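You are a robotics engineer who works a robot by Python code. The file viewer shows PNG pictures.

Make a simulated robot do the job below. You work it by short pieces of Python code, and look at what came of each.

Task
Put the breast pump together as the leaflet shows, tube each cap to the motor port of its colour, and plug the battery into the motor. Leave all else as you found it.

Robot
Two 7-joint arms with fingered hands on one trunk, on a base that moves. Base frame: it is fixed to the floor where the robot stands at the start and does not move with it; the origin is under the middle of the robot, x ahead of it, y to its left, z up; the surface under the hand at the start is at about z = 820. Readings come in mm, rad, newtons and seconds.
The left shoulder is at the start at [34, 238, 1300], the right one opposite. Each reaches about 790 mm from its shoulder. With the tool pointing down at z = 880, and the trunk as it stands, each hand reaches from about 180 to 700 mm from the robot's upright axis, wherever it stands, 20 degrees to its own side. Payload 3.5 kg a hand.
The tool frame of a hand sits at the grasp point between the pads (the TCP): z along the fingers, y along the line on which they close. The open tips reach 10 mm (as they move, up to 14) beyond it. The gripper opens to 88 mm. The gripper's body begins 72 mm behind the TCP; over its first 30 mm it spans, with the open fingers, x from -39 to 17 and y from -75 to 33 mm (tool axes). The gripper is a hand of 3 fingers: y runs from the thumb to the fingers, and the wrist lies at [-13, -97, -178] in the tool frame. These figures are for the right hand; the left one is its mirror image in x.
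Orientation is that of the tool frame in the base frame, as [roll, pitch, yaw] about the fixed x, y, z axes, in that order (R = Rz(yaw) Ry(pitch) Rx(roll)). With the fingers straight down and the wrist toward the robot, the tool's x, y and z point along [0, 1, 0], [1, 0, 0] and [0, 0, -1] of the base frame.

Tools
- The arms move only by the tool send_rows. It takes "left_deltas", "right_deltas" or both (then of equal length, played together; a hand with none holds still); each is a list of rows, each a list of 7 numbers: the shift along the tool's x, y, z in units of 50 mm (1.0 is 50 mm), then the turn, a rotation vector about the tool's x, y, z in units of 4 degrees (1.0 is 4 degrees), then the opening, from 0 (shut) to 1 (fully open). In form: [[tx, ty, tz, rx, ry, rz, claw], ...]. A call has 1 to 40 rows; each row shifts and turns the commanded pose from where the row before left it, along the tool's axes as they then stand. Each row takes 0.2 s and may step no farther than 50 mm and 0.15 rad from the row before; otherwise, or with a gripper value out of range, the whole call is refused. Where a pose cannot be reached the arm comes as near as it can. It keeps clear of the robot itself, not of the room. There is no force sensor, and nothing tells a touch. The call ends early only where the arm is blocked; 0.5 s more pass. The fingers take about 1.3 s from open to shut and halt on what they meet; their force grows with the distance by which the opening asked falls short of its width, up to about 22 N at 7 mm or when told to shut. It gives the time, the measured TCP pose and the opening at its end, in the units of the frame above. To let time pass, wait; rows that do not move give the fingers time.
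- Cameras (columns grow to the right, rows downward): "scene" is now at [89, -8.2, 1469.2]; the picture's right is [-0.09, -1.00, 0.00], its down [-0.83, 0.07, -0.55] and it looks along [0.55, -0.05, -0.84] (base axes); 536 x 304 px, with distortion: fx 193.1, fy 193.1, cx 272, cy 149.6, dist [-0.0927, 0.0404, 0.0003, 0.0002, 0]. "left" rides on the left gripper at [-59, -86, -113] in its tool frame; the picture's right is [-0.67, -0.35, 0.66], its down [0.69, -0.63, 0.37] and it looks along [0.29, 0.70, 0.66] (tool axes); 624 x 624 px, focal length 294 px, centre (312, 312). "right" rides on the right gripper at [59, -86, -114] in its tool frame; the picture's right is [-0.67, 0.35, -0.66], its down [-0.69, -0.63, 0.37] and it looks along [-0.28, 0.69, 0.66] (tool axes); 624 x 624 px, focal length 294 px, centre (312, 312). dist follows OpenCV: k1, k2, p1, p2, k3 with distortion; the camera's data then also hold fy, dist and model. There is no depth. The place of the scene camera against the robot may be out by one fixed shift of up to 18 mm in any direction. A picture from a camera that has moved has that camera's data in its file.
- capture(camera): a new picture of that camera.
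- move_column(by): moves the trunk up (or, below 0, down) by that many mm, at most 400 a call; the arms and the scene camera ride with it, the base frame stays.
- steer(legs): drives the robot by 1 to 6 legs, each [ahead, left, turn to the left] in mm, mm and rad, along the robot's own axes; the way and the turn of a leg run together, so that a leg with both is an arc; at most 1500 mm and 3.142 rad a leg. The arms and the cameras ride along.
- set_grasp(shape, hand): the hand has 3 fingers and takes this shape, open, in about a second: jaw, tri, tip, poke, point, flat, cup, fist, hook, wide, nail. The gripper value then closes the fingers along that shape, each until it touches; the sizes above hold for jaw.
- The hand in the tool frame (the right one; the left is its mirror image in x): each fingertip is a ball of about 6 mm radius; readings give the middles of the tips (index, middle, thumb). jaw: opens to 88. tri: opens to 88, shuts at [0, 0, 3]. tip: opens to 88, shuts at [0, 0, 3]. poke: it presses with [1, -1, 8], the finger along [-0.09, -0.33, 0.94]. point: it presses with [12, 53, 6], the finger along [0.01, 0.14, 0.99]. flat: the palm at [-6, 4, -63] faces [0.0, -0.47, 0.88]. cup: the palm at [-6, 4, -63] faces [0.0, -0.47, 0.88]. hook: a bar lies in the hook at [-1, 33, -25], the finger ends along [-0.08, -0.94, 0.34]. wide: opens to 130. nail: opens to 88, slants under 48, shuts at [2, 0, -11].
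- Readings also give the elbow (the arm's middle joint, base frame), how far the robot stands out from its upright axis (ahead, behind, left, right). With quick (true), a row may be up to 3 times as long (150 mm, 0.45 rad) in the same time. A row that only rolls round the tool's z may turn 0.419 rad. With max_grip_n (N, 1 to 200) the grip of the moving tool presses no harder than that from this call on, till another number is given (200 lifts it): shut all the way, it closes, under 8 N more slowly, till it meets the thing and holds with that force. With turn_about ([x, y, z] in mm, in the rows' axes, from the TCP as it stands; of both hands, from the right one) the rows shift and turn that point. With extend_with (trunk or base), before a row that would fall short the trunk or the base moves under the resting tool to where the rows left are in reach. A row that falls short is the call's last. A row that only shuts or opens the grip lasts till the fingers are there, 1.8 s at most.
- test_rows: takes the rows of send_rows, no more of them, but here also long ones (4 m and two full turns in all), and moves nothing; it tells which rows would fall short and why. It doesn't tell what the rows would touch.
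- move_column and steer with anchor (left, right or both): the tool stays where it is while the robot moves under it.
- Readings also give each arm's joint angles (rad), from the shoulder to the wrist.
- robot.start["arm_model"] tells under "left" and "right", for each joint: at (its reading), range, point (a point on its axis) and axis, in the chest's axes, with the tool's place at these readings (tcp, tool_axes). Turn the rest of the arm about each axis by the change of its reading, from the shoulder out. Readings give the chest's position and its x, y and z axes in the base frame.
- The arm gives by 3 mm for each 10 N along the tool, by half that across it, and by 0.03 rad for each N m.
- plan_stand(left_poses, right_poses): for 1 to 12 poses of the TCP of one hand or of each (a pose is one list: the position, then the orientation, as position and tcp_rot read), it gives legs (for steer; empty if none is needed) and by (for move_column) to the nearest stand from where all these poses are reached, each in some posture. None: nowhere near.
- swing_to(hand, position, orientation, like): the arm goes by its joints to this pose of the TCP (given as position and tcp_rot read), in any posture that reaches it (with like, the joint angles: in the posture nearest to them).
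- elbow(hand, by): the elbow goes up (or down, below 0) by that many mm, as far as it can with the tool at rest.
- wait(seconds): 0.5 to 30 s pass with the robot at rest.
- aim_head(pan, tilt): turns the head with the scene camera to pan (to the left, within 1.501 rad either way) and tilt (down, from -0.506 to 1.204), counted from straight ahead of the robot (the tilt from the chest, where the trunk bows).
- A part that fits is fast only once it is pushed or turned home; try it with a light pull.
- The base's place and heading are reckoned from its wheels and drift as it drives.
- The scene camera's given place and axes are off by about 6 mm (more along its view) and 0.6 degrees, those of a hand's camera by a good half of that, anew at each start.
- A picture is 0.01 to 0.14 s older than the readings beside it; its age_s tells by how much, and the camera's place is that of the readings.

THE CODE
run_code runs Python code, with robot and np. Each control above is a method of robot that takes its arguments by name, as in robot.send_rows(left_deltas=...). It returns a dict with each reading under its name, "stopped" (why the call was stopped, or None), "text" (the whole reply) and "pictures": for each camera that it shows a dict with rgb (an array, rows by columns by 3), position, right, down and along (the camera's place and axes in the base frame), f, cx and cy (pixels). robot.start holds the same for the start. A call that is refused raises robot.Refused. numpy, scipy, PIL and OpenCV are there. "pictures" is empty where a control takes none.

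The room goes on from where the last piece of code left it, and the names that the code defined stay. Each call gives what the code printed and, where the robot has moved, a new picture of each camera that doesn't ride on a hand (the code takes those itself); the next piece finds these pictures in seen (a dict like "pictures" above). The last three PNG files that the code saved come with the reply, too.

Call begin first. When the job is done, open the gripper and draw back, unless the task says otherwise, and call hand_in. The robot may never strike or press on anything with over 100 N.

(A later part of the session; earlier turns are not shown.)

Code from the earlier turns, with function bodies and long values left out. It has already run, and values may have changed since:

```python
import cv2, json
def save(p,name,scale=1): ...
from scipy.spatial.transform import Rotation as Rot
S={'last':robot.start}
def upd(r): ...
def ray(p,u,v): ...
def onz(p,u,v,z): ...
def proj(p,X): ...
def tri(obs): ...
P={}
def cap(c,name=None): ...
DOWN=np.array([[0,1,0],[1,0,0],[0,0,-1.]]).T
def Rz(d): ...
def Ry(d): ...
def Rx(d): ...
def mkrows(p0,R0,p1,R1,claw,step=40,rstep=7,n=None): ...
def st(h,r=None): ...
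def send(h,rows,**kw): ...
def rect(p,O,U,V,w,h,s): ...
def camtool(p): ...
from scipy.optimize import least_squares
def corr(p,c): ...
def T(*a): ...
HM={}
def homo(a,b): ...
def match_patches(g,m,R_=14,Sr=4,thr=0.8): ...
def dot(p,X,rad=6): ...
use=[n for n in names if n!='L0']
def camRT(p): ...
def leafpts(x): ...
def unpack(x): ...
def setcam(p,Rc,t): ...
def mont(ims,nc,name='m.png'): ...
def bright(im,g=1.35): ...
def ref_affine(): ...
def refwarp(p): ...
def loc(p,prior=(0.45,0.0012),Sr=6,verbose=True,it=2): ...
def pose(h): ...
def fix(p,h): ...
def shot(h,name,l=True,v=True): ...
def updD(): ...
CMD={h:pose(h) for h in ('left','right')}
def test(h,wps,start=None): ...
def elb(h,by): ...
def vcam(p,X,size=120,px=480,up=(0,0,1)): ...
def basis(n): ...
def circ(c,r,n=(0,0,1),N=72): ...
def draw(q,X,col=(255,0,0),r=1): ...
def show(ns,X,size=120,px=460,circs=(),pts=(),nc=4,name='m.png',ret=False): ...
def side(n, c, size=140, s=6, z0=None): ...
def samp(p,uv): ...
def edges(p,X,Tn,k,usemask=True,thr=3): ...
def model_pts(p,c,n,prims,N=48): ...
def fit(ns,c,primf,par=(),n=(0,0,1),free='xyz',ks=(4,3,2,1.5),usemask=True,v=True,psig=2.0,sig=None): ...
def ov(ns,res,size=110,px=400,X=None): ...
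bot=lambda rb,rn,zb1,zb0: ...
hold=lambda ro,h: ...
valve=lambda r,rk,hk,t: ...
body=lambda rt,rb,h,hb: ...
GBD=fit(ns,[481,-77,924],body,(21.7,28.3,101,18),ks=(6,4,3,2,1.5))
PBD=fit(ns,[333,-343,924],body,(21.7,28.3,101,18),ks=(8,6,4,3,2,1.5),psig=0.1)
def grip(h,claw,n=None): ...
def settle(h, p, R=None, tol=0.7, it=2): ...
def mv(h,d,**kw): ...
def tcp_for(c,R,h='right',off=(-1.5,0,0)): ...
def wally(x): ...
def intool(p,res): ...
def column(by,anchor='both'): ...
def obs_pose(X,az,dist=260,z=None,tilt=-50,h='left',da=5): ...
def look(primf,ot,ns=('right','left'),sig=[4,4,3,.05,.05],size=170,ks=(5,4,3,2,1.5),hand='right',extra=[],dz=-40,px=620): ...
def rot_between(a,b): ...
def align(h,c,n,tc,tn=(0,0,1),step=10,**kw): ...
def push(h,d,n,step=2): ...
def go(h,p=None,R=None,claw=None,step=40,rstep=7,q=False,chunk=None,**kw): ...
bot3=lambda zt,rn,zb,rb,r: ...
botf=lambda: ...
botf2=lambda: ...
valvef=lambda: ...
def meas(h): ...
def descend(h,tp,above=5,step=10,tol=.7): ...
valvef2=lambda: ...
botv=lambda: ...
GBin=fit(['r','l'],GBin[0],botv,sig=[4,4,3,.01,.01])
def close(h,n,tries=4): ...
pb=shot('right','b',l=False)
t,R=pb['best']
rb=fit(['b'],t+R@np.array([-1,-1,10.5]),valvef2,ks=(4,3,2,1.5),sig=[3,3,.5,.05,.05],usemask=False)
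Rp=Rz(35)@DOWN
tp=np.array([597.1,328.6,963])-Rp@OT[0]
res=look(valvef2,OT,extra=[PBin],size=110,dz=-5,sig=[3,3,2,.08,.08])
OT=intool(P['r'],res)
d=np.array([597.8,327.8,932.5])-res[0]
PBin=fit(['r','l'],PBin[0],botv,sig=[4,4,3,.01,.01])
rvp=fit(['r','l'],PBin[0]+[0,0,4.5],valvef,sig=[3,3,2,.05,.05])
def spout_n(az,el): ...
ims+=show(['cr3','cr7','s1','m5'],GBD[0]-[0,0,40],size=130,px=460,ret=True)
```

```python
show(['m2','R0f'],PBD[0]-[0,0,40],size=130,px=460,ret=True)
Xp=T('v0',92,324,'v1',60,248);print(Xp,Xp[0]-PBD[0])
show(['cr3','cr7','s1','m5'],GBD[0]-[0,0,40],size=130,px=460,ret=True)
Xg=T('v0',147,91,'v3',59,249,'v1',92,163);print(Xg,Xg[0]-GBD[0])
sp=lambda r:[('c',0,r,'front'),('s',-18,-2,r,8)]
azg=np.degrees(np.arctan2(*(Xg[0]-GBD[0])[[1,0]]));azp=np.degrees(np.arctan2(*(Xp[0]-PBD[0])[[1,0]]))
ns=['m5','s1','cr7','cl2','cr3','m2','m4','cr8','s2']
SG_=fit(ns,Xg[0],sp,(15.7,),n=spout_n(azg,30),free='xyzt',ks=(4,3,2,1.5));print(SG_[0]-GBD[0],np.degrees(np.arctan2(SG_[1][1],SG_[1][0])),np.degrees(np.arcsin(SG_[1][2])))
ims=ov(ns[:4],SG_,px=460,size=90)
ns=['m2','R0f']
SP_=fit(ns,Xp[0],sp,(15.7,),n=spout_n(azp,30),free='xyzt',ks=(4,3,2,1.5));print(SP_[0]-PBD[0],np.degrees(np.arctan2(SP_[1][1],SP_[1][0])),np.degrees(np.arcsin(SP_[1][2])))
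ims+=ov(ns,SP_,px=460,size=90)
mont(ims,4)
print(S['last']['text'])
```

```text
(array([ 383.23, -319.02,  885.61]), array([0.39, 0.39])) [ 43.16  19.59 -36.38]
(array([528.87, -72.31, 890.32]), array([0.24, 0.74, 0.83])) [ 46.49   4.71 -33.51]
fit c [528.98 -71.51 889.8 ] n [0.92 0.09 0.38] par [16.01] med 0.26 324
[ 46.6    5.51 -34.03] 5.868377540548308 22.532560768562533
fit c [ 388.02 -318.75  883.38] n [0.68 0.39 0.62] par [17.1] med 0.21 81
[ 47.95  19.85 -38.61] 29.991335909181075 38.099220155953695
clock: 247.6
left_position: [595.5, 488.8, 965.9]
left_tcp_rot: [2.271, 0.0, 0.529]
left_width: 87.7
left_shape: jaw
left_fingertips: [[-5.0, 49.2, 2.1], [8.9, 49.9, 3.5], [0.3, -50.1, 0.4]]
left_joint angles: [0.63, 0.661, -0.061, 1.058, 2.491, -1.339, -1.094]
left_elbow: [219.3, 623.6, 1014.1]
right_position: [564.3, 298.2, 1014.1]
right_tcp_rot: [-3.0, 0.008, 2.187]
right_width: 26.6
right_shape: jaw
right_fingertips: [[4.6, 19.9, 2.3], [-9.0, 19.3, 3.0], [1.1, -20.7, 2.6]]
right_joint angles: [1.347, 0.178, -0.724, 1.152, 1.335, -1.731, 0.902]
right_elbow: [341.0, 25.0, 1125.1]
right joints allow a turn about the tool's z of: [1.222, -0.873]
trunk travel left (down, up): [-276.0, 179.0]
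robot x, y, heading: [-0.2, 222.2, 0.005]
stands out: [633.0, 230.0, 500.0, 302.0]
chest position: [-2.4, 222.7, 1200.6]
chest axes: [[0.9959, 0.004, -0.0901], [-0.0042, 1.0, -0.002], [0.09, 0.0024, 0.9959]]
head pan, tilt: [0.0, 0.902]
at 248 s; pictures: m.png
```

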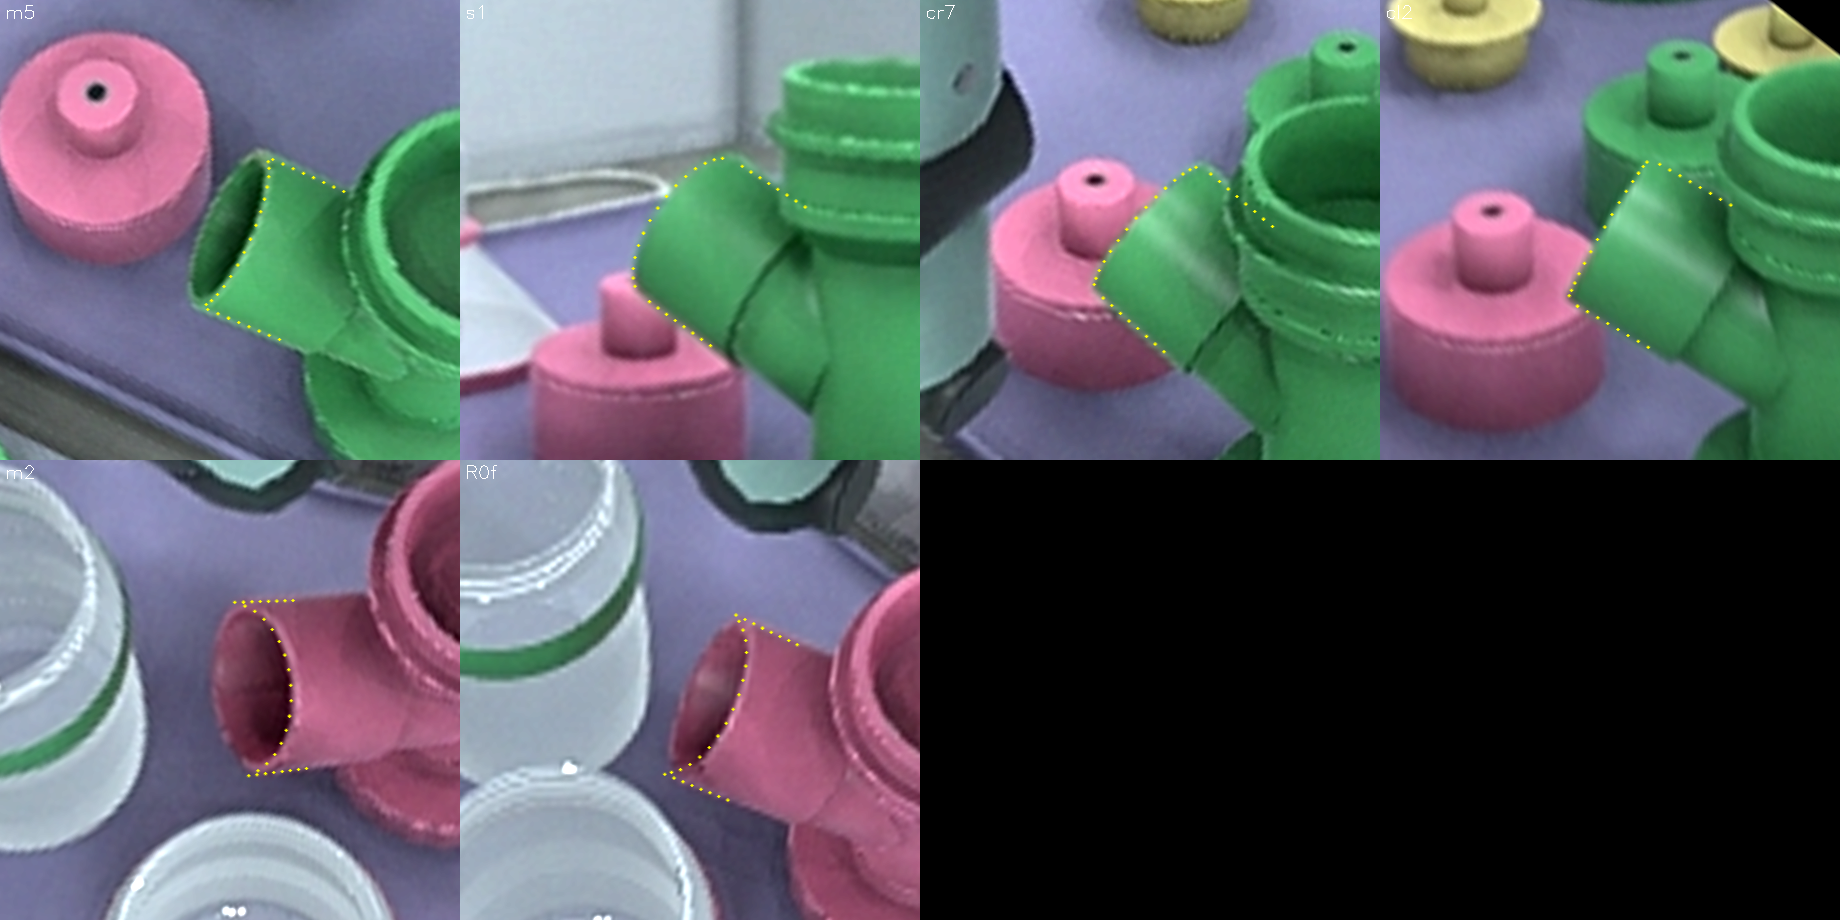

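```python
go('left',[450,420,1050],Rz(-50)@Ry(-40)@DOWN)
Rg=Rz(-45)@DOWN
c=GBD[0].copy()
tp=tcp_for([c[0],c[1],c[2]-12],Rg,off=(-1,0,0))
go('right',[490,60,1020],Rz(0)@DOWN,claw=0.72)
go('right',tp+[0,0,80],Rg)
go('right',tp+[0,0,30],Rg,step=25);settle('right',tp+[0,0,30])
p=shot('right','a',l=False)
bodyf=lambda:[('c',0,21.9,'back'),('c',-100,28,'front'),('s',-98,-84,28,5),('s',-7,-2,21.9,3),('s',-24,-14,21.9,4),('s',-72,-62,15.7,4)]
res=fit(['a','s1','m4','cr7'],c,bodyf,ks=(3,2,1.5));print(intool(p,res))
mont([bright(p['rgb'])]+ov(['a'],res,px=624,size=150,X=c-[0,0,30]),2)
```

```text
left [ 446.2  420.1 1048.6] err [-3.8  0.1 -1.4] [0.  0.2 0.1] w 87.7 elb [96.3, 723.3, 1059.0] t 249.2
right [ 487.    58.4 1018.3] err [-3.  -1.6 -1.7] [-0.   0.2  0.1] w 63.5 elb [264.8, -193.9, 1083.5] t 251.3
right [482.7 -77.8 990.3] err [-0.4 -1.5 -1.5] [ 0.1 -0.2  0.3] w 63.5 elb [226.7, -244.0, 1114.1] t 254.6
right [482.5 -78.6 940.6] err [-0.6 -2.3 -1.2] [ 0.1 -0.1  0.3] w 63.5 elb [219.1, -240.1, 1082.9] t 255.3
settle right [0.4 1.1 0.9] cmd-off [-0.2  2.1  2.2]
fit c [482.67 -77.46 923.57] n [-0.  0.  1.] par [] med 0.47 286
(array([-2.37,  0.43, 18.01]), array([ 0.,  0., -1.]))
at 256 s; pictures: scene, m.png
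```

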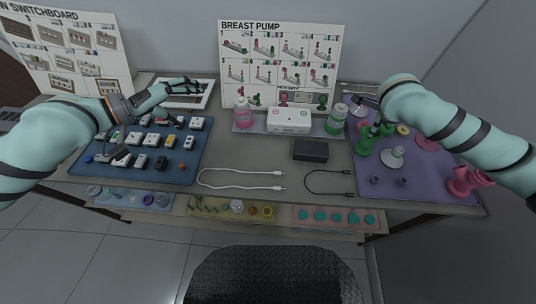

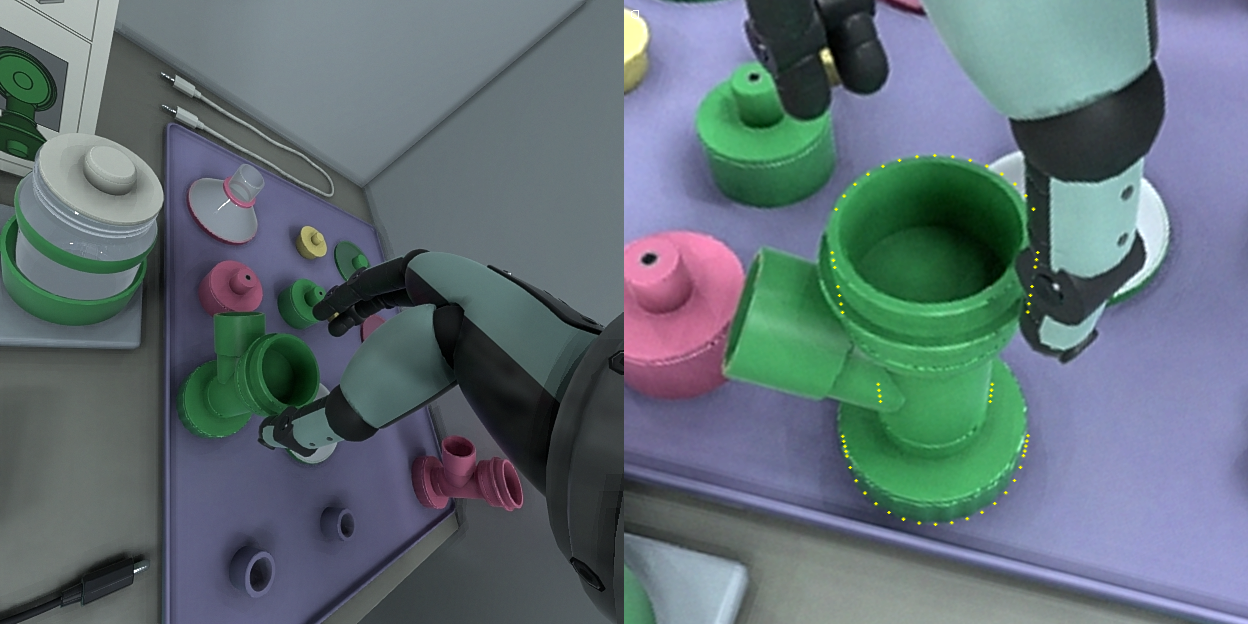

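```python
c=res[0].copy()
tp=tcp_for([c[0],c[1],c[2]-12],Rg,off=(-1,0,0))
descend('right',tp)
close('right',15)
mv('right',[0,0,14],step=5)
pb=shot('right','b',l=False);t,R=pb['best']
rb=fit(['b'],t+R@np.array([-1,0,-12]),bodyf,ks=(4,3,2,1.5),sig=[3,3,1,.05,.05]);OT=intool(pb,rb);print(OT)
R2=Rz(60)@DOWN
test('right',[(CMD['right'][0],Rz(10)@DOWN),(CMD['right'][0],R2)])
go('right',CMD['right'][0],R2,rstep=6)
pc=shot('right','c');t,R=pc['best']
rc=fit(['c'],t+R@OT[0],bodyf,n=R@OT[1],ks=(4,3,2,1.5),sig=[3,3,1,.05,.05]);OT=intool(pc,rc);print(OT)
mont(ov(['b'],rb,px=624,size=170,X=rb[0]-[0,0,30])+ov(['c'],rc,px=624,size=170,X=rc[0]-[0,0,30]),2)
```

```text
descend err [-0.2  0.5  0.8]
grip right 36.8 [[6.1, 24.3, 3.8], [-9.4, 23.1, 2.7], [-0.1, -26.0, 1.4]] None
closed right 36.8 [[6.1, 24.3, 3.8], [-9.4, 23.1, 2.7], [-0.1, -26.0, 1.4]]
right [481.9 -76.9 925.9] err [ 0.2 -1.4 -2. ] [ 0.1 -0.2  0.3] w 36.8 elb [215.9, -237.5, 1072.6] t 261.9
fit c [480.98 -75.3  938.51] n [-0.02 -0.02  1.  ] par [] med 0.27 51
(array([ -0.29,  -2.14, -12.43]), array([-0.03, -0.  , -1.  ]))
4 rows: every row is in reach
right [483.  -75.6 925.6] err [ 1.3 -0.1 -2.3] [0.1 0.1 0.2] w 36.5 elb [176.9, -272.1, 1110.9] t 267.9
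loc 118 dt [1.24 0.63 0.54] dr [-0.05 -0.11 -0.12] rms 0.034
fit c [479.06 -80.78 943.41] n [ 0.02 -0.02  1.  ] par [] med 0.21 48
(array([  1.29,  -4.81, -17.76]), array([-0.02, -0.01, -1.  ]))
at 268 s; pictures: scene, m.png
```

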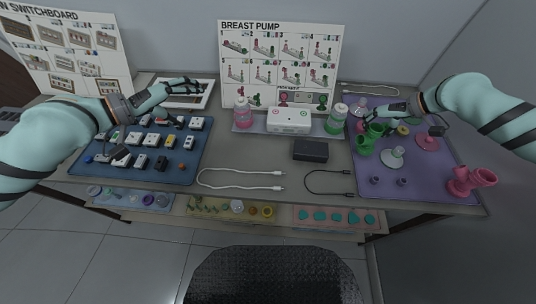

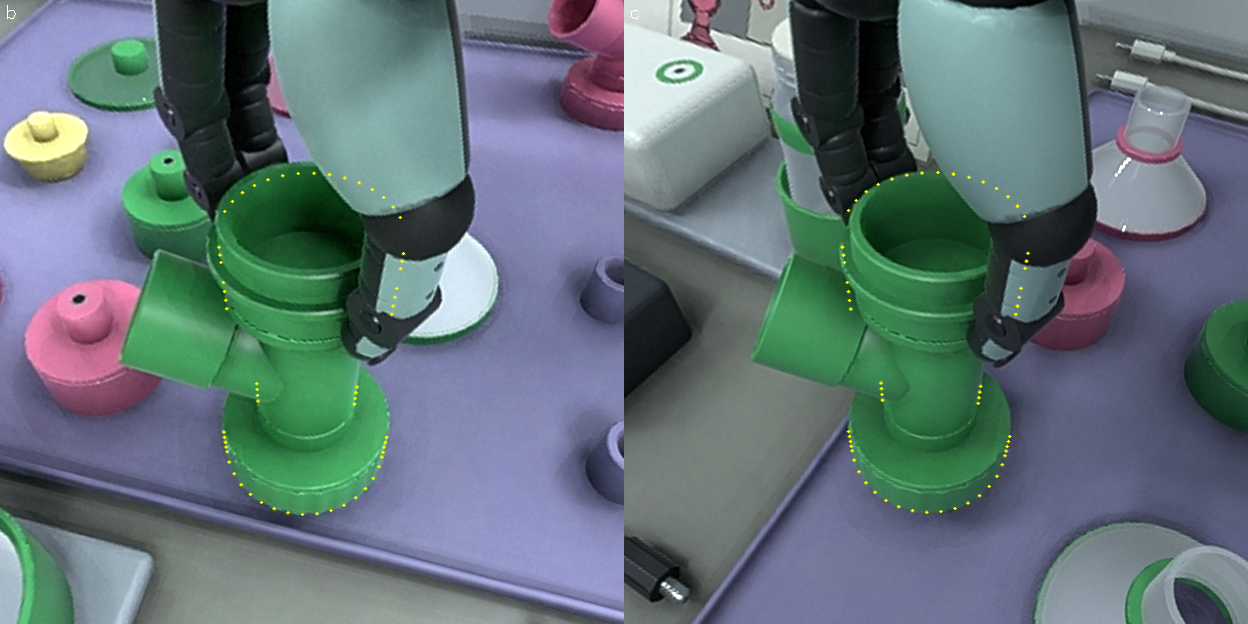

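```python
mv('right',[0,0,-10],step=4)
push('right',[0,0,-1],3)
mv('right',[0,0,1.5],step=4)
grip('right',0.55);grip('right',0.72)
mv('right',[0,0,45],step=15)
shot('right','a0')
Rg=Rz(-30)@DOWN
go('right',CMD['right'][0],Rz(15)@DOWN);shot('right','a1')
go('right',CMD['right'][0],Rg);p=shot('right','a')
GBD=fit(['a','a0','a1'],c,bodyf,ks=(5,4,3,2,1.5),sig=[4,4,.5,.005,.005]);print(intool(p,GBD))
def spout_fit(ns,B,az,v=True):
    best=None
    a,b,n=basis(B[1]);Rb=rot_between([0,0,1],B[1])
    def geo(az): return B[0]+Rb@(spout_n(az,0)*47+[0,0,-34]),Rb@spout_n(az,22.5)
    pr=[('c',0,16,'front'),('s',-18,-2,16,8)]
    for k in (8,5,3,2):
        E=[edges(P[m],*model_pts(P[m],*geo(az),pr),k,usemask=False) for m in ns]
        f=lambda x:np.concatenate([((proj(P[m],model_pts(P[m],*geo(x[0]),pr)[0])-uv)*nr).sum(1)[ok] for m,(uv,nr,ok,gm) in zip(ns,E)])
        s=least_squares(f,[az],loss='cauchy',f_scale=k/4);az=s.x[0]
    print('spout az',round(az,1),'med',np.median(np.abs(s.fun)).round(2));return az,(*geo(az),pr)
az,SPr=spout_fit(['a','a0','a1'],GBD,111)
mont(ov(['a0','a1','a'],[GBD,SPr],px=600,size=170,X=GBD[0]-[0,0,30]),3)
```

```text
right [482.7 -76.4 916.5] err [ 1.  -0.9 -1.4] [0.1 0.2 0.1] w 36.5 elb [175.3, -275.1, 1107.0] t 268.7
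[481.3 -76.3 914.8] lag -1.0 e [-0.5 -0.8 -1. ] w 36.5
[481.8 -77.1 912.1] lag -1.8 e [ 0.1 -1.6 -1.8] w 36.5
[482.2 -76.7 911.6] lag -0.3 e [ 0.4 -1.2 -0.3] w 36.5
right [482.8 -76.4 912.8] err [ 1.1 -0.9 -0.6] [0.1 0.2 0.1] w 36.5 elb [171.7, -276.4, 1104.4] t 270.7
grip right 47.5 [[4.5, 30.3, 2.7], [-10.3, 29.1, 3.4], [0.6, -31.0, 1.8]] None
grip right 62.1 [[4.7, 37.5, 3.5], [-9.7, 36.1, 2.8], [0.8, -38.2, 3.2]] None
right [480.3 -78.8 957.5] err [-1.4 -3.3 -0.9] [-0.   0.3 -0. ] w 62.1 elb [179.8, -284.5, 1129.9] t 274.6
loc 105 dt [ 0.89  0.04 -0.83] dr [-0.1  -0.03 -0.01] rms 0.034
elbow near wall [163.0, -292.8, 1141.6]
elbow [157.5, -274.5, 1098.3] None
right [481.2 -75.9 958.3] err [-0.5 -0.4 -0.1] [ 0.1 -0.1  0.1] w 62.1 elb [157.5, -282.9, 1101.1] t 278.0
loc 75 dt [-0.07 -0.96  0.31] dr [-0.02 -0.05 -0.02] rms 0.026
right [483.5 -76.2 957.2] err [ 1.8 -0.7 -1.2] [0.1 0.2 0.2] w 62.1 elb [201.1, -250.8, 1088.3] t 280.5
loc 9 dt [ 0.23 -0.8   0.44] dr [-0.06 -0.04 -0.02] rms 0.072
fit c [483.37 -76.67 922.85] n [-0.01  0.02  1.  ] par [] med 0.3 167
(array([-0.06,  0.21, 33.86]), array([ 0.02, -0.02, -1.  ]))
spout az 109.7 med 0.7
at 281 s; pictures: scene, m.png
```

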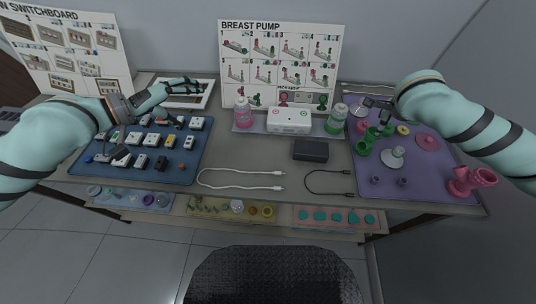

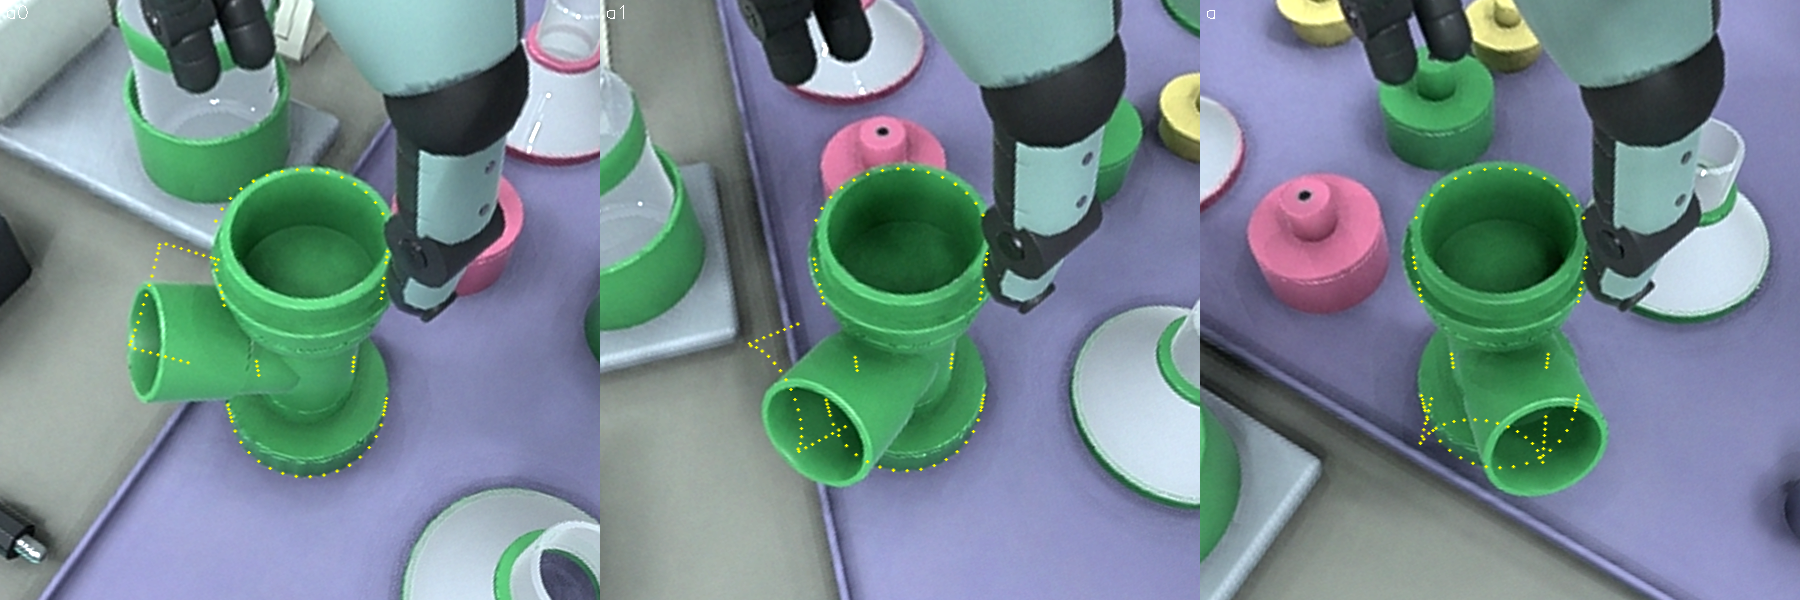

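```python
GBD=(np.array([483.0,-76.6,923.7]),np.array([0,0,1.]),bodyf())
GBD=fit(['a','a0','a1'],GBD[0],bodyf,ks=(3,2,1.5),free='xy')
X=T('v0',146,342,'v1',813-600,432,'v2',1543-1200,446);print(X,X[0]-GBD[0])
az=np.degrees(np.arctan2(*(X[0]-GBD[0])[[1,0]]));print(az)
sp2=lambda r,ri:[('c',0,r,'all'),('c',0,ri,'all'),('s',-18,-2,r,8)]
S2=fit(['a','a0','a1'],X[0],sp2,(16,14),n=spout_n(az,22.5),free='xyzt',ks=(3,2,1.5),psig=.5);d=S2[0]-GBD[0];print(d,np.hypot(*d[:2]),np.degrees(np.arctan2(S2[1][1],S2[1][0])),np.degrees(np.arcsin(S2[1][2])))
mont(ov(['a0','a1','a'],[GBD,S2],px=600,size=170,X=GBD[0]-[0,0,30]),3)
```

```text
fit c [483.09 -76.64 923.7 ] n [0. 0. 1.] par [] med 0.37 135
(array([454.48, -43.33, 889.38]), array([0.51, 0.42, 0.62])) [-28.61  33.32 -34.32]
130.65380061618396
fit c [454.4  -42.29 889.3 ] n [-0.6   0.7   0.39] par [15.71 15.63] med 0.25 303
[-28.68  34.35 -34.4 ] 44.75320567434678 130.77628610656012 22.67452730991446
at 281 s; pictures: m.png
```

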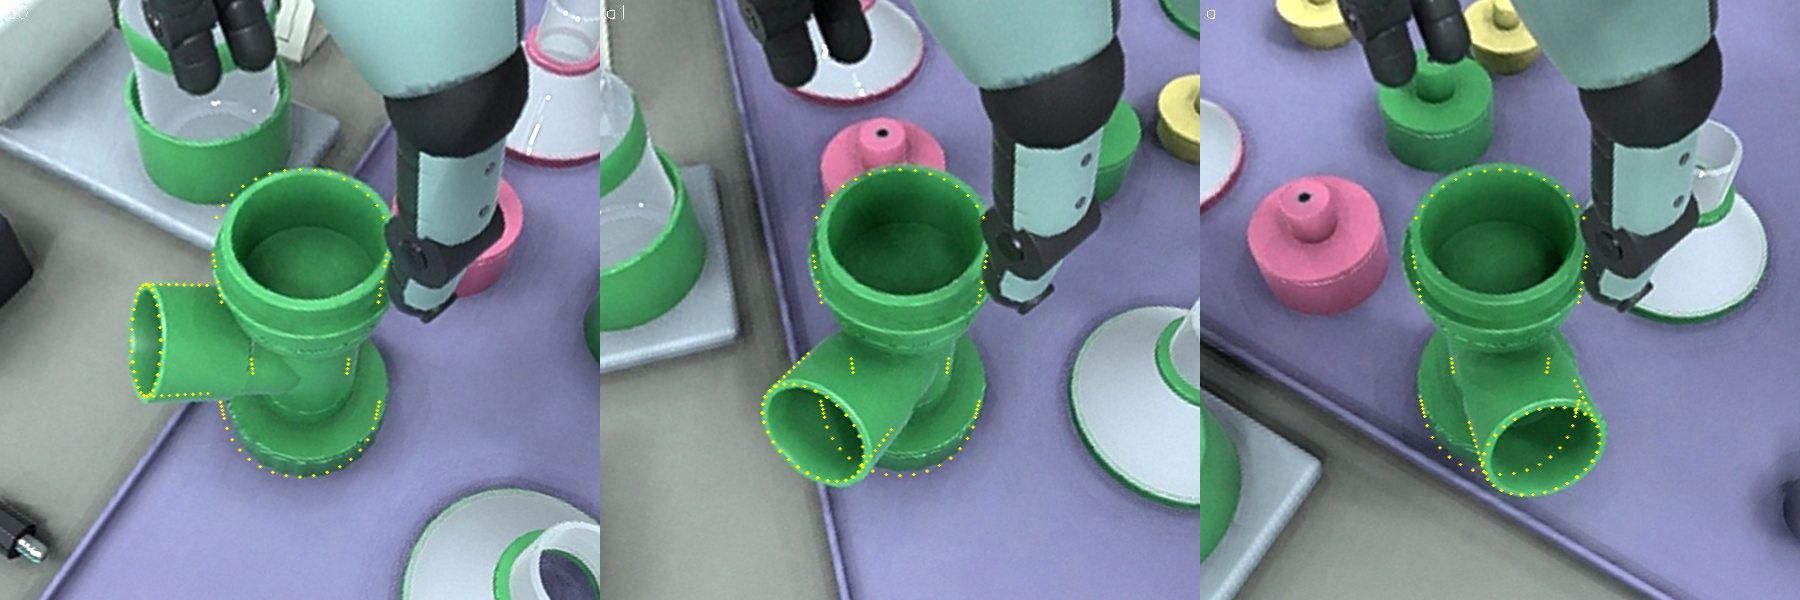

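```python
bodyt=lambda ri=19.3:[('c',0,21.9,[(140,220)]),('c',0,ri,'front'),('c',-100,28,'front'),('s',-98,-84,28,5)]
GBD=fit(['a','a0','a1'],[484,-77.5,923.7],bodyt,(19.3,),ks=(3,2,1.5),free='xy');print(S2[0]-GBD[0])
c=GBD[0].copy()
o=obs_pose([573.5,8.9,940],-55,dist=290,z=965);print(o[0]);go('left',*o)
Rg=Rz(-15)@DOWN
tp=tcp_for([c[0],c[1],c[2]-12],Rg,off=(-1,0,0))
go('right',tp+[0,0,35],Rg)
descend('right',tp)
close('right',15)
mv('right',[0,0,14],step=5)
mv('right',[0,0,125],step=25)
Rp=Rz(30)@DOWN
tp=tcp_for([573.3,8.1,931+100+16-12],Rp,off=(-1,0,0))
go('right',tp+[0,0,15],Rp,step=25,rstep=5)
go('right',tp,Rp,step=8)
OT=(np.array([-1,-1,-13.]),np.array([0,0,-1.]))
bodyf=lambda:[('c',0,21.9,[(140,220)]),('c',-100,28,'front'),('s',-98,-84,28,8),('s',-7,-2,21.9,3),('s',-24,-14,21.9,4),('s',-76,-66,15.7,4)]
res=look(bodyf,OT,extra=[GBin],size=200,dz=-70,sig=[4,4,3,.05,.05]);OT=intool(P['r'],res)
print('bottom',res[0]-100*res[1],GBin[0])
```

```text
fit c [484.24 -78.53 923.7 ] n [0. 0. 1.] par [18.9] med 0.25 176
[-29.83  36.24 -34.4 ]
[543.35 175.71 956.59]
left [541.  173.2 956.7] err [-2.4 -2.5  0.1] [ 0.3 -0.1 -0.2] w 87.7 elb [207.0, 518.5, 949.2] t 282.4
right [485.  -77.4 945.9] err [ 0.5  0.1 -0.8] [0.1 0.3 0.2] w 62.1 elb [183.6, -265.0, 1087.9] t 284.1
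descend err [ 0.7 -0.1 -0.4]
grip right 37.3 [[5.0, 23.2, 3.4], [-10.0, 23.0, 2.6], [-0.2, -27.7, 1.5]] None
closed right 37.3 [[5.0, 23.2, 3.4], [-10.0, 23.0, 2.6], [-0.2, -27.7, 1.5]]
right [485.1 -76.3 924.9] err [ 0.6  1.  -0.9] [0.1 0.3 0.2] w 37.3 elb [173.8, -260.5, 1074.8] t 289.5
right [ 484.8  -77.  1049.6] err [ 0.3  0.3 -1.2] [0.1 0.3 0.2] w 37.2 elb [204.4, -271.3, 1144.3] t 291.4
right [ 574.1    8.9 1049.6] err [ 1.3 -0.1 -0.4] [-0.2 -0.1  0. ] w 37.9 elb [276.3, -195.9, 1110.0] t 295.2
right [ 574.     8.4 1034.1] err [ 1.2 -0.6 -0.9] [-0.2 -0.1  0. ] w 37.2 elb [273.9, -198.8, 1099.5] t 296.0
loc 124 dt [ 0.42 -0.83  0.96] dr [ 0.02  0.01 -0.07] rms 0.03
loc 36 dt [-1.2  -0.44 -0.43] dr [ 0.07 -0.02  0.03] rms 0.039
fit c [ 573.04    8.76 1048.43] n [0.03 0.04 1.  ] par [] med 0.25 109
intool [  0.86   0.01 -15.06] [ 0.02  0.04 -1.  ] tcp [ 573.44    7.96 1033.37] cmd [ 572.8     8.97 1035.  ]
bottom [570.56   4.78 948.54] [573.41   8.16 927.38]
at 296 s; pictures: scene, m.png
```

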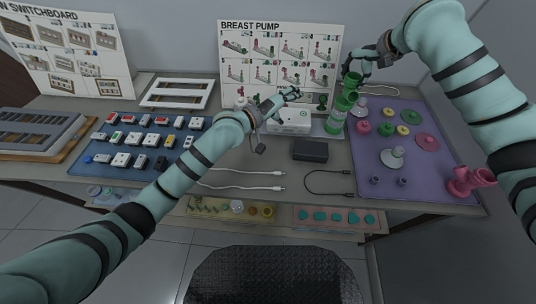

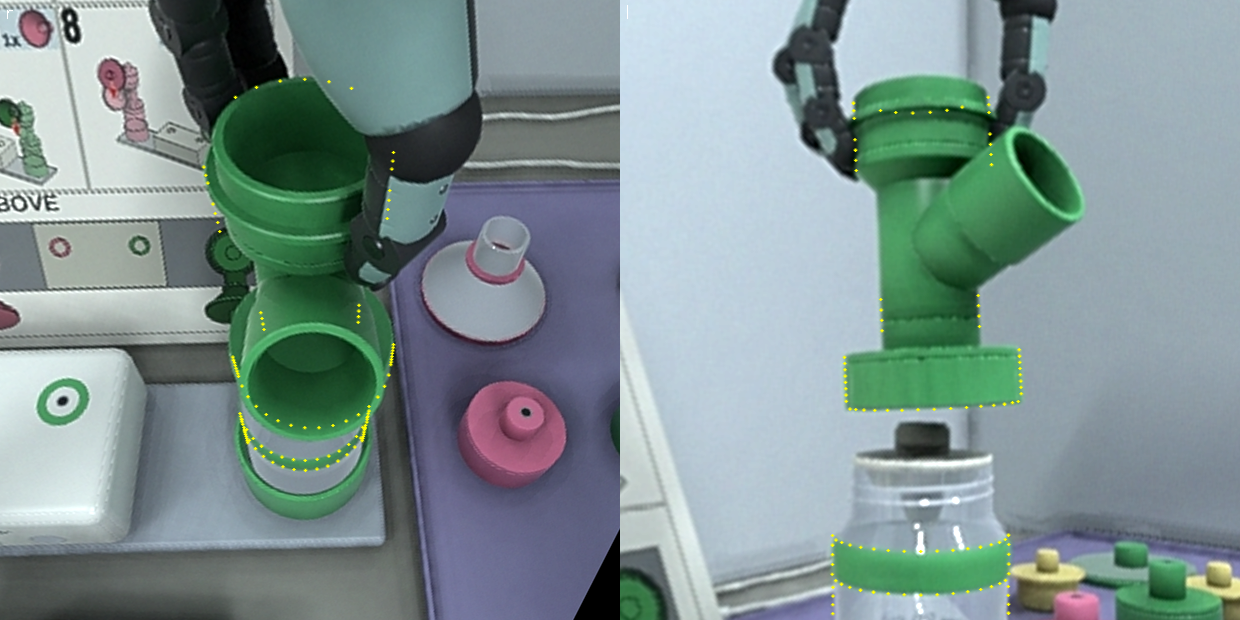

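```python
def fit6(ns,c,R,model,sig=(4,4,3,.05,.05,.2),ks=(5,4,3,2,1.5),usemask=True,v=True):
    c=np.array(c,float);sg=np.array(sig,float);x=np.zeros(6)
    def un(x):
        Rr=Rot.from_rotvec(x[3:]).as_matrix()@R;cc=c+x[:3]
        return cc,Rr,[(cc+Rr@np.array(o,float),Rr@np.array(n,float),pr) for o,n,pr in model]
    def pts(m,parts):
        a=[model_pts(P[m],*pt) for pt in parts];return np.vstack([i[0] for i in a]),np.vstack([i[1] for i in a])
    for k in ks:
        parts=un(x)[2];E=[edges(P[m],*pts(m,parts),k,usemask) for m in ns]
        def f(x):
            parts=un(x)[2]
            return np.r_[np.concatenate([(((proj(P[m],pts(m,parts)[0])-uv)*nr).sum(1)*np.minimum(1,np.sqrt(gm/15)))[ok]/0.5 for m,(uv,nr,ok,gm) in zip(ns,E)]),x/sg]
        s=least_squares(f,x,x_scale=sg,loss='cauchy',f_scale=max(1,k/2));x=s.x
    cc,Rr,parts=un(x)
    if v: print('fit6 c',cc,'z',np.round(Rr[:,2],3),'az',round(np.degrees(np.arctan2(Rr[1,0],Rr[0,0])),1),'med',round(float(np.median(np.abs(s.fun[:-6]))*.5),2),len(s.fun))
    return cc,Rr,parts
SPO=np.array([47,0,-34.3]);SPN=spout_n(0,22.6)
BODY=[((0,0,0),(0,0,1),[('c',0,18.9,[(-70,70)]),('s',-98,-84,28,8),('c',-100,28,[(-80,-45),(45,80)]),('s',-7,-2,21.9,3),('s',-24,-14,21.9,4),('s',-76,-66,15.7,4)]),(SPO,SPN,[('c',0,16.2,'all'),('s',-18,-2,16.2,6)])]
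def look6(model,ot,ns=('right','left'),hand='right',size=200,dz=-60,extra=[],px=620,**kw):
    nm=[]
    for h in ns: shot(h,h[0]);nm.append(h[0])
    t,R=P[hand[0]]['best']
    cc,Rr,parts=fit6(nm,t+R@ot[0],R@ot[1],model,**kw)
    o=(R.T@(cc-t),R.T@Rr);print('intool',o[0],'tcp',t,'cmd',CMD[hand][0])
    mont(ov(nm,parts+extra,px=px,size=size,X=cc+Rr[:,2]*dz),2)
    return cc,Rr,o
cc,Rr,parts=fit6(['r','l'],res[0],rot_between([0,0,1],res[1])@Rz(176),BODY,ks=(8,6,4,3,2,1.5))
t,R=P['r']['best'];OT6=(R.T@(cc-t),R.T@Rr)
def align6(h,cc,Rr,tc,Rt,step=10,**kw):
    Rd=Rt@Rr.T;p0,R0=CMD[h]
    return go(h,np.array(tc,float)+Rd@(p0-cc),Rd@R0,step=step,rstep=3,**kw)
AZ=175.76
print('bottom',cc-100*Rr[:,2])
align6('right',cc,Rr,[573.2,8.0,1037],Rz(AZ))
cc,Rr,OT6=look6(BODY,OT6,extra=[GBin]);print('bottom',cc-100*Rr[:,2])
GBin=fit(['r','l'],GBin[0],botv,sig=[4,4,3,.01,.01])
```

```text
fit6 c [ 573.64    8.25 1049.26] z [0.03 0.03 1.  ] az 177.0 med 0.31 182
bottom [570.45   4.86 949.37]
right [ 574.6    8.9 1021.5] err [ 1.8 -0.4 -1.3] [-0.3  0.1  0.3] w 37.2 elb [262.7, -202.0, 1084.2] t 296.8
loc 120 dt [ 0.94 -0.05  0.87] dr [-0.04 -0.02 -0.1 ] rms 0.027
loc 37 dt [-1.21 -0.52 -0.4 ] dr [ 0.08 -0.03  0.02] rms 0.037
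fit6 c [ 573.83    6.36 1037.17] z [ 0.02 -0.04  1.  ] az 176.4 med 0.37 188
intool [ -1.83  -0.01 -15.67] tcp [ 573.44    8.44 1021.54] cmd [ 572.84    9.21 1022.75]
bottom [572.15   9.85 937.24]
fit c [573.57   8.22 927.38] n [ 0.01 -0.    1.  ] par [] med 0.27 149
at 297 s; pictures: scene, m.png
```

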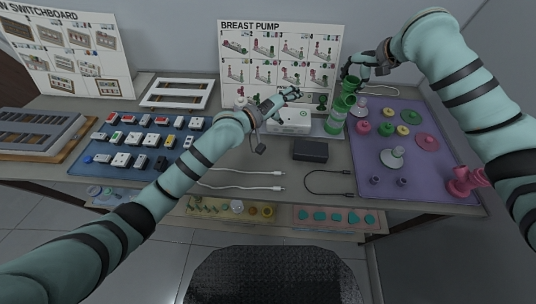

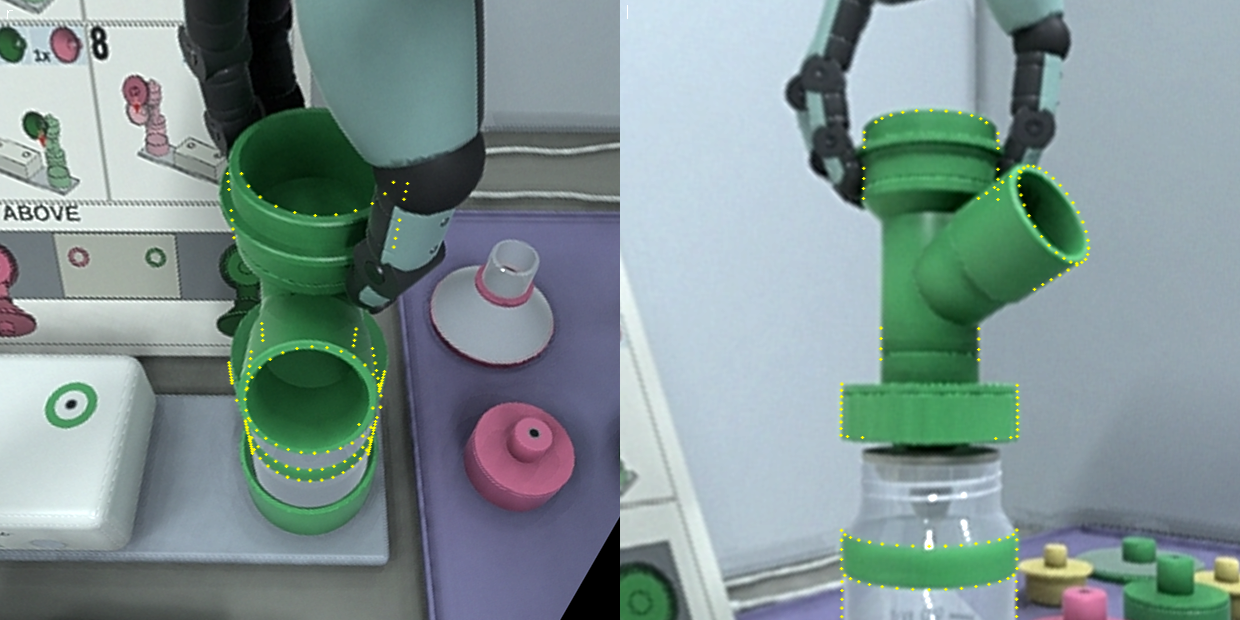

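```python
mv('right',[1.0,-1.2,-2],step=3)
push('right',[0,0,-1],4,step=3)
cc,Rr,OT6=look6(BODY,OT6,extra=[GBin]);print('bottom',cc-100*Rr[:,2])
```

```text
right [ 575.2    7.9 1020.4] err [ 1.4 -0.2 -0.4] [-0.2  0.1  0.3] w 37.2 elb [262.7, -202.0, 1084.2] t 297.3
[ 575.3    7.6 1015.8] lag -1.9 e [ 1.5 -0.4 -1.9] w 37.2
[ 574.1    7.3 1012.8] lag -1.9 e [ 0.3 -0.7 -1.9] w 37.2
[ 574.5    8.6 1011.3] lag -0.5 e [ 0.6  0.6 -0.5] w 37.2
[ 574.1    8.2 1009.1] lag 0.4 e [0.3 0.2 0.4] w 37.2
loc 117 dt [ 0.07 -0.67  0.03] dr [-0.01  0.07 -0.02] rms 0.026
loc 37 dt [-1.21 -0.45 -0.35] dr [ 0.08 -0.02  0.02] rms 0.038
fit6 c [ 574.13    6.05 1024.99] z [ 0.01 -0.01  1.  ] az 176.4 med 0.31 188
intool [ -1.45   0.09 -15.95] tcp [ 573.85    7.75 1009.07] cmd [ 573.84    8.01 1008.75]
bottom [573.67   7.59 925.  ]
at 299 s; pictures: scene, m.png
```

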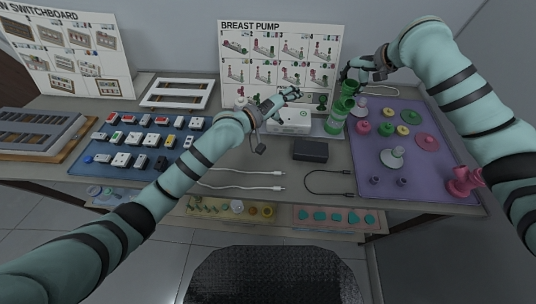

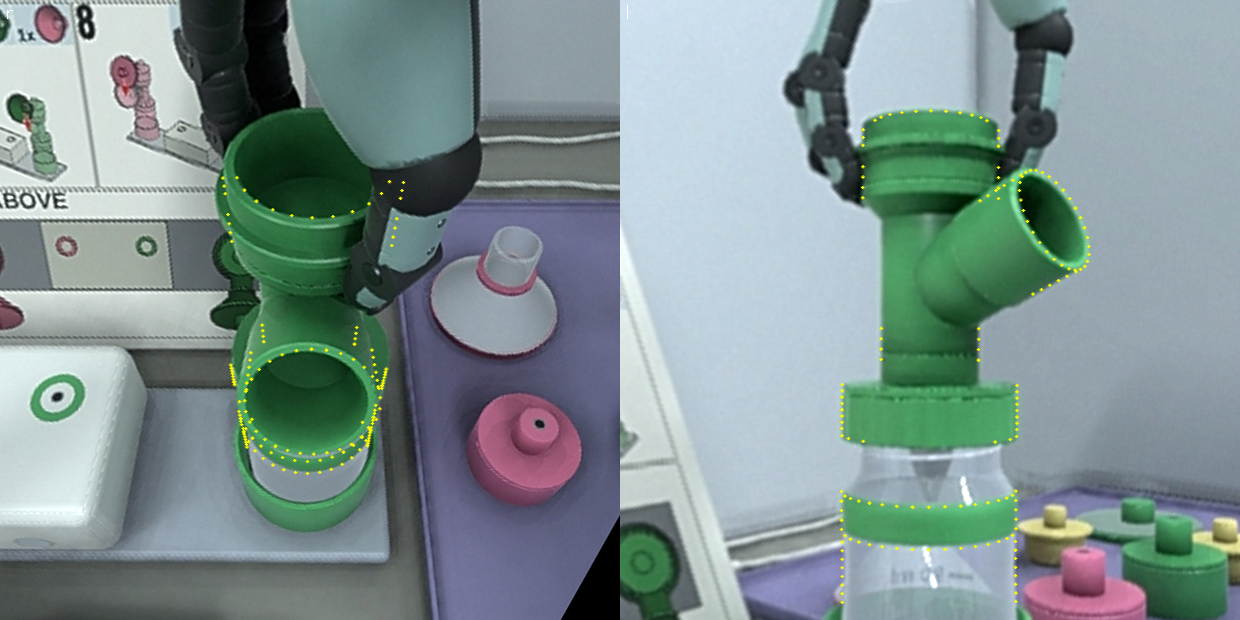

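```python
mv('right',[-0.5,1.5,0],step=3)
push('right',[0,0,-1],7,step=2)
cc,Rr,OT6=look6(BODY,OT6,extra=[GBin]);print('bottom',cc-100*Rr[:,2])
```

```text
right [ 575.4    8.7 1008.5] err [ 2.1 -0.8 -0.3] [-0.3  0.1  0.5] w 36.0 elb [261.2, -200.4, 1082.2] t 300.2
[ 573.7    8.6 1008.1] lag 1.4 e [ 0.4 -0.9  1.4] w 36.3
[ 574.2    9.4 1007.6] lag 2.9 e [ 0.9 -0.1  2.9] w 36.3
[ 573.4   11.1 1007.4] lag 4.6 e [0.1 1.6 4.6] w 36.2
[ 573.7   11.2 1006.9] lag 6.2 e [0.4 1.6 6.2] w 36.3
[ 573.5    9.8 1006.1] lag 7.4 e [0.1 0.2 7.4] w 36.7
[ 573.2   11.  1005.8] lag 9.0 e [-0.1  1.5  9. ] w 36.7
[ 573.5   10.6 1005. ] lag 10.2 e [ 0.2  1.1 10.2] w 36.4
loc 116 dt [-0.14  0.85 -0.24] dr [-0.06 -0.02 -0.01] rms 0.022
loc 38 dt [-1.22  0.4  -0.05] dr [ 0.01 -0.05  0.01] rms 0.026
fit6 c [ 572.72    9.31 1024.47] z [-0.  0.  1.] az 176.2 med 0.3 182
intool [ -1.1   -0.07 -19.18] tcp [ 572.97   10.89 1005.32] cmd [573.34   9.51 994.75]
bottom [573.03   9.11 924.47]
at 304 s; pictures: scene, m.png
```

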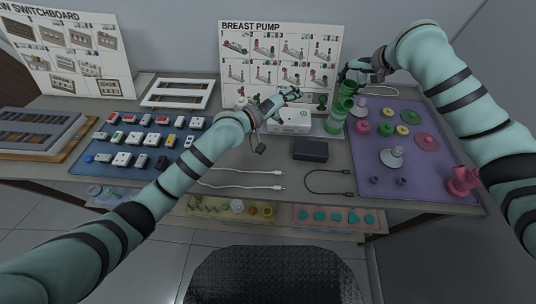

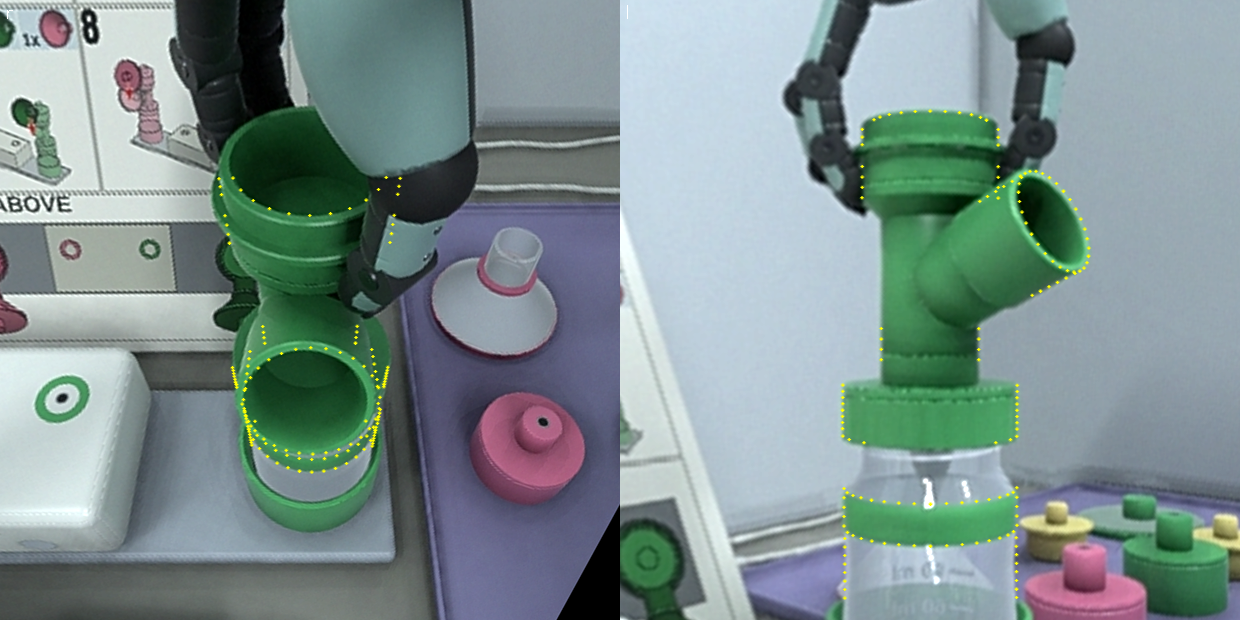

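```python
mv('right',[0,0,12],step=3)
push('right',[0,0,1],4,step=2)
cc,Rr,OT6=look6(BODY,OT6,extra=[GBin]);print('bottom',cc-100*Rr[:,2])
b=fit(['l'],GBin[0],botv,sig=[1,1,5,.01,.01])
```

```text
right [ 574.2    9.5 1007.6] err [ 0.9 -0.1  0.8] [-0.3  0.1  0.3] w 36.4 elb [259.2, -199.6, 1079.6] t 304.7
[ 574.2   10.2 1008.3] lag 0.4 e [ 0.9  0.7 -0.4] w 35.3
[ 574.6    9.5 1009.3] lag 1.4 e [ 1.2  0.  -1.4] w 36.0
[ 574.3   10.3 1011.8] lag 1.0 e [ 0.9  0.8 -1. ] w 36.0
[ 575.2   10.7 1014. ] lag 0.7 e [ 1.9  1.2 -0.7] w 36.0
loc 117 dt [-0.72 -0.77  0.15] dr [-0.    0.05  0.03] rms 0.028
loc 36 dt [-1.45 -0.66  0.09] dr [ 0.13 -0.05 -0.04] rms 0.027
fit6 c [ 574.89    8.16 1029.84] z [ 0.   -0.01  1.  ] az 176.3 med 0.36 190
intool [ -1.57   0.   -16.14] tcp [ 574.6    10.   1013.72] cmd [ 573.34    9.51 1014.75]
bottom [574.77   9.48 929.84]
fit c [575.86   8.06 928.64] n [-0. -0.  1.] par [] med 0.2 50
at 307 s; pictures: scene, m.png
```

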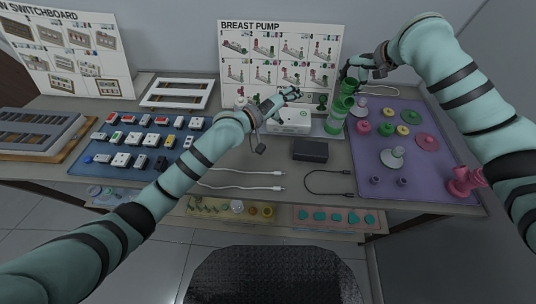

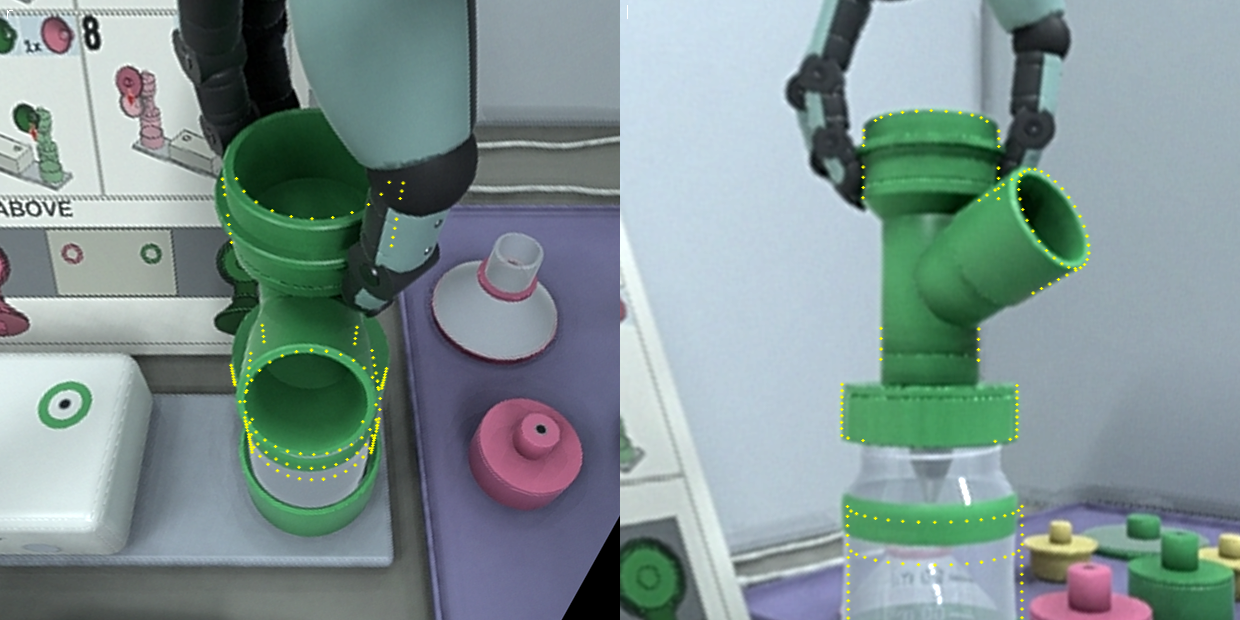

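```python
mv('right',[-0.6,-0.5,-6.5],step=3)
def leafzoom(ns,x0,y0,x1,y1,s):
    acc=0;wsum=0
    A=np.array([[1/s,0,x0],[0,1/s,y0],[0,0,1]]);sz=(int((x1-x0)*s),int((y1-y0)*s))
    for n in ns:
        p=P[n];M=refwarp(p)@A
        im=cv2.warpPerspective(p['rgb'],M,sz,flags=cv2.INTER_LANCZOS4|cv2.WARP_INVERSE_MAP).astype(np.float32)
        m=cv2.warpPerspective((1-HM[p['hand']]).astype(np.uint8),M,sz,flags=cv2.INTER_NEAREST|cv2.WARP_INVERSE_MAP).astype(np.float32)
        if m.mean()<0.97: continue
        c=cv2.perspectiveTransform(np.array([[[0,0],[sz[0],0],[0,sz[1]]]],float),M)[0];res_=min(np.linalg.norm(c[1]-c[0])/(x1-x0),np.linalg.norm(c[2]-c[0])/(y1-y0))
        w=res_**8*m[:,:,None];im*=200/np.percentile(im,75);acc=acc+im*w;wsum=wsum+w
    out=acc/(wsum+1e-9);out=out+1.0*(out-cv2.GaussianBlur(out,(0,0),s*0.9))
    return np.clip(out,0,255).astype(np.uint8)
a=leafzoom(use,110,405,320,580,5);b=leafzoom(use,620,55,830,230,5)
mont([a,b],2)
```

```text
right [ 574.5    9.9 1008.8] err [1.8 0.8 0.5] [-0.2  0.1  0.3] w 36.0 elb [260.8, -198.7, 1081.5] t 307.8
at 308 s; pictures: scene
```

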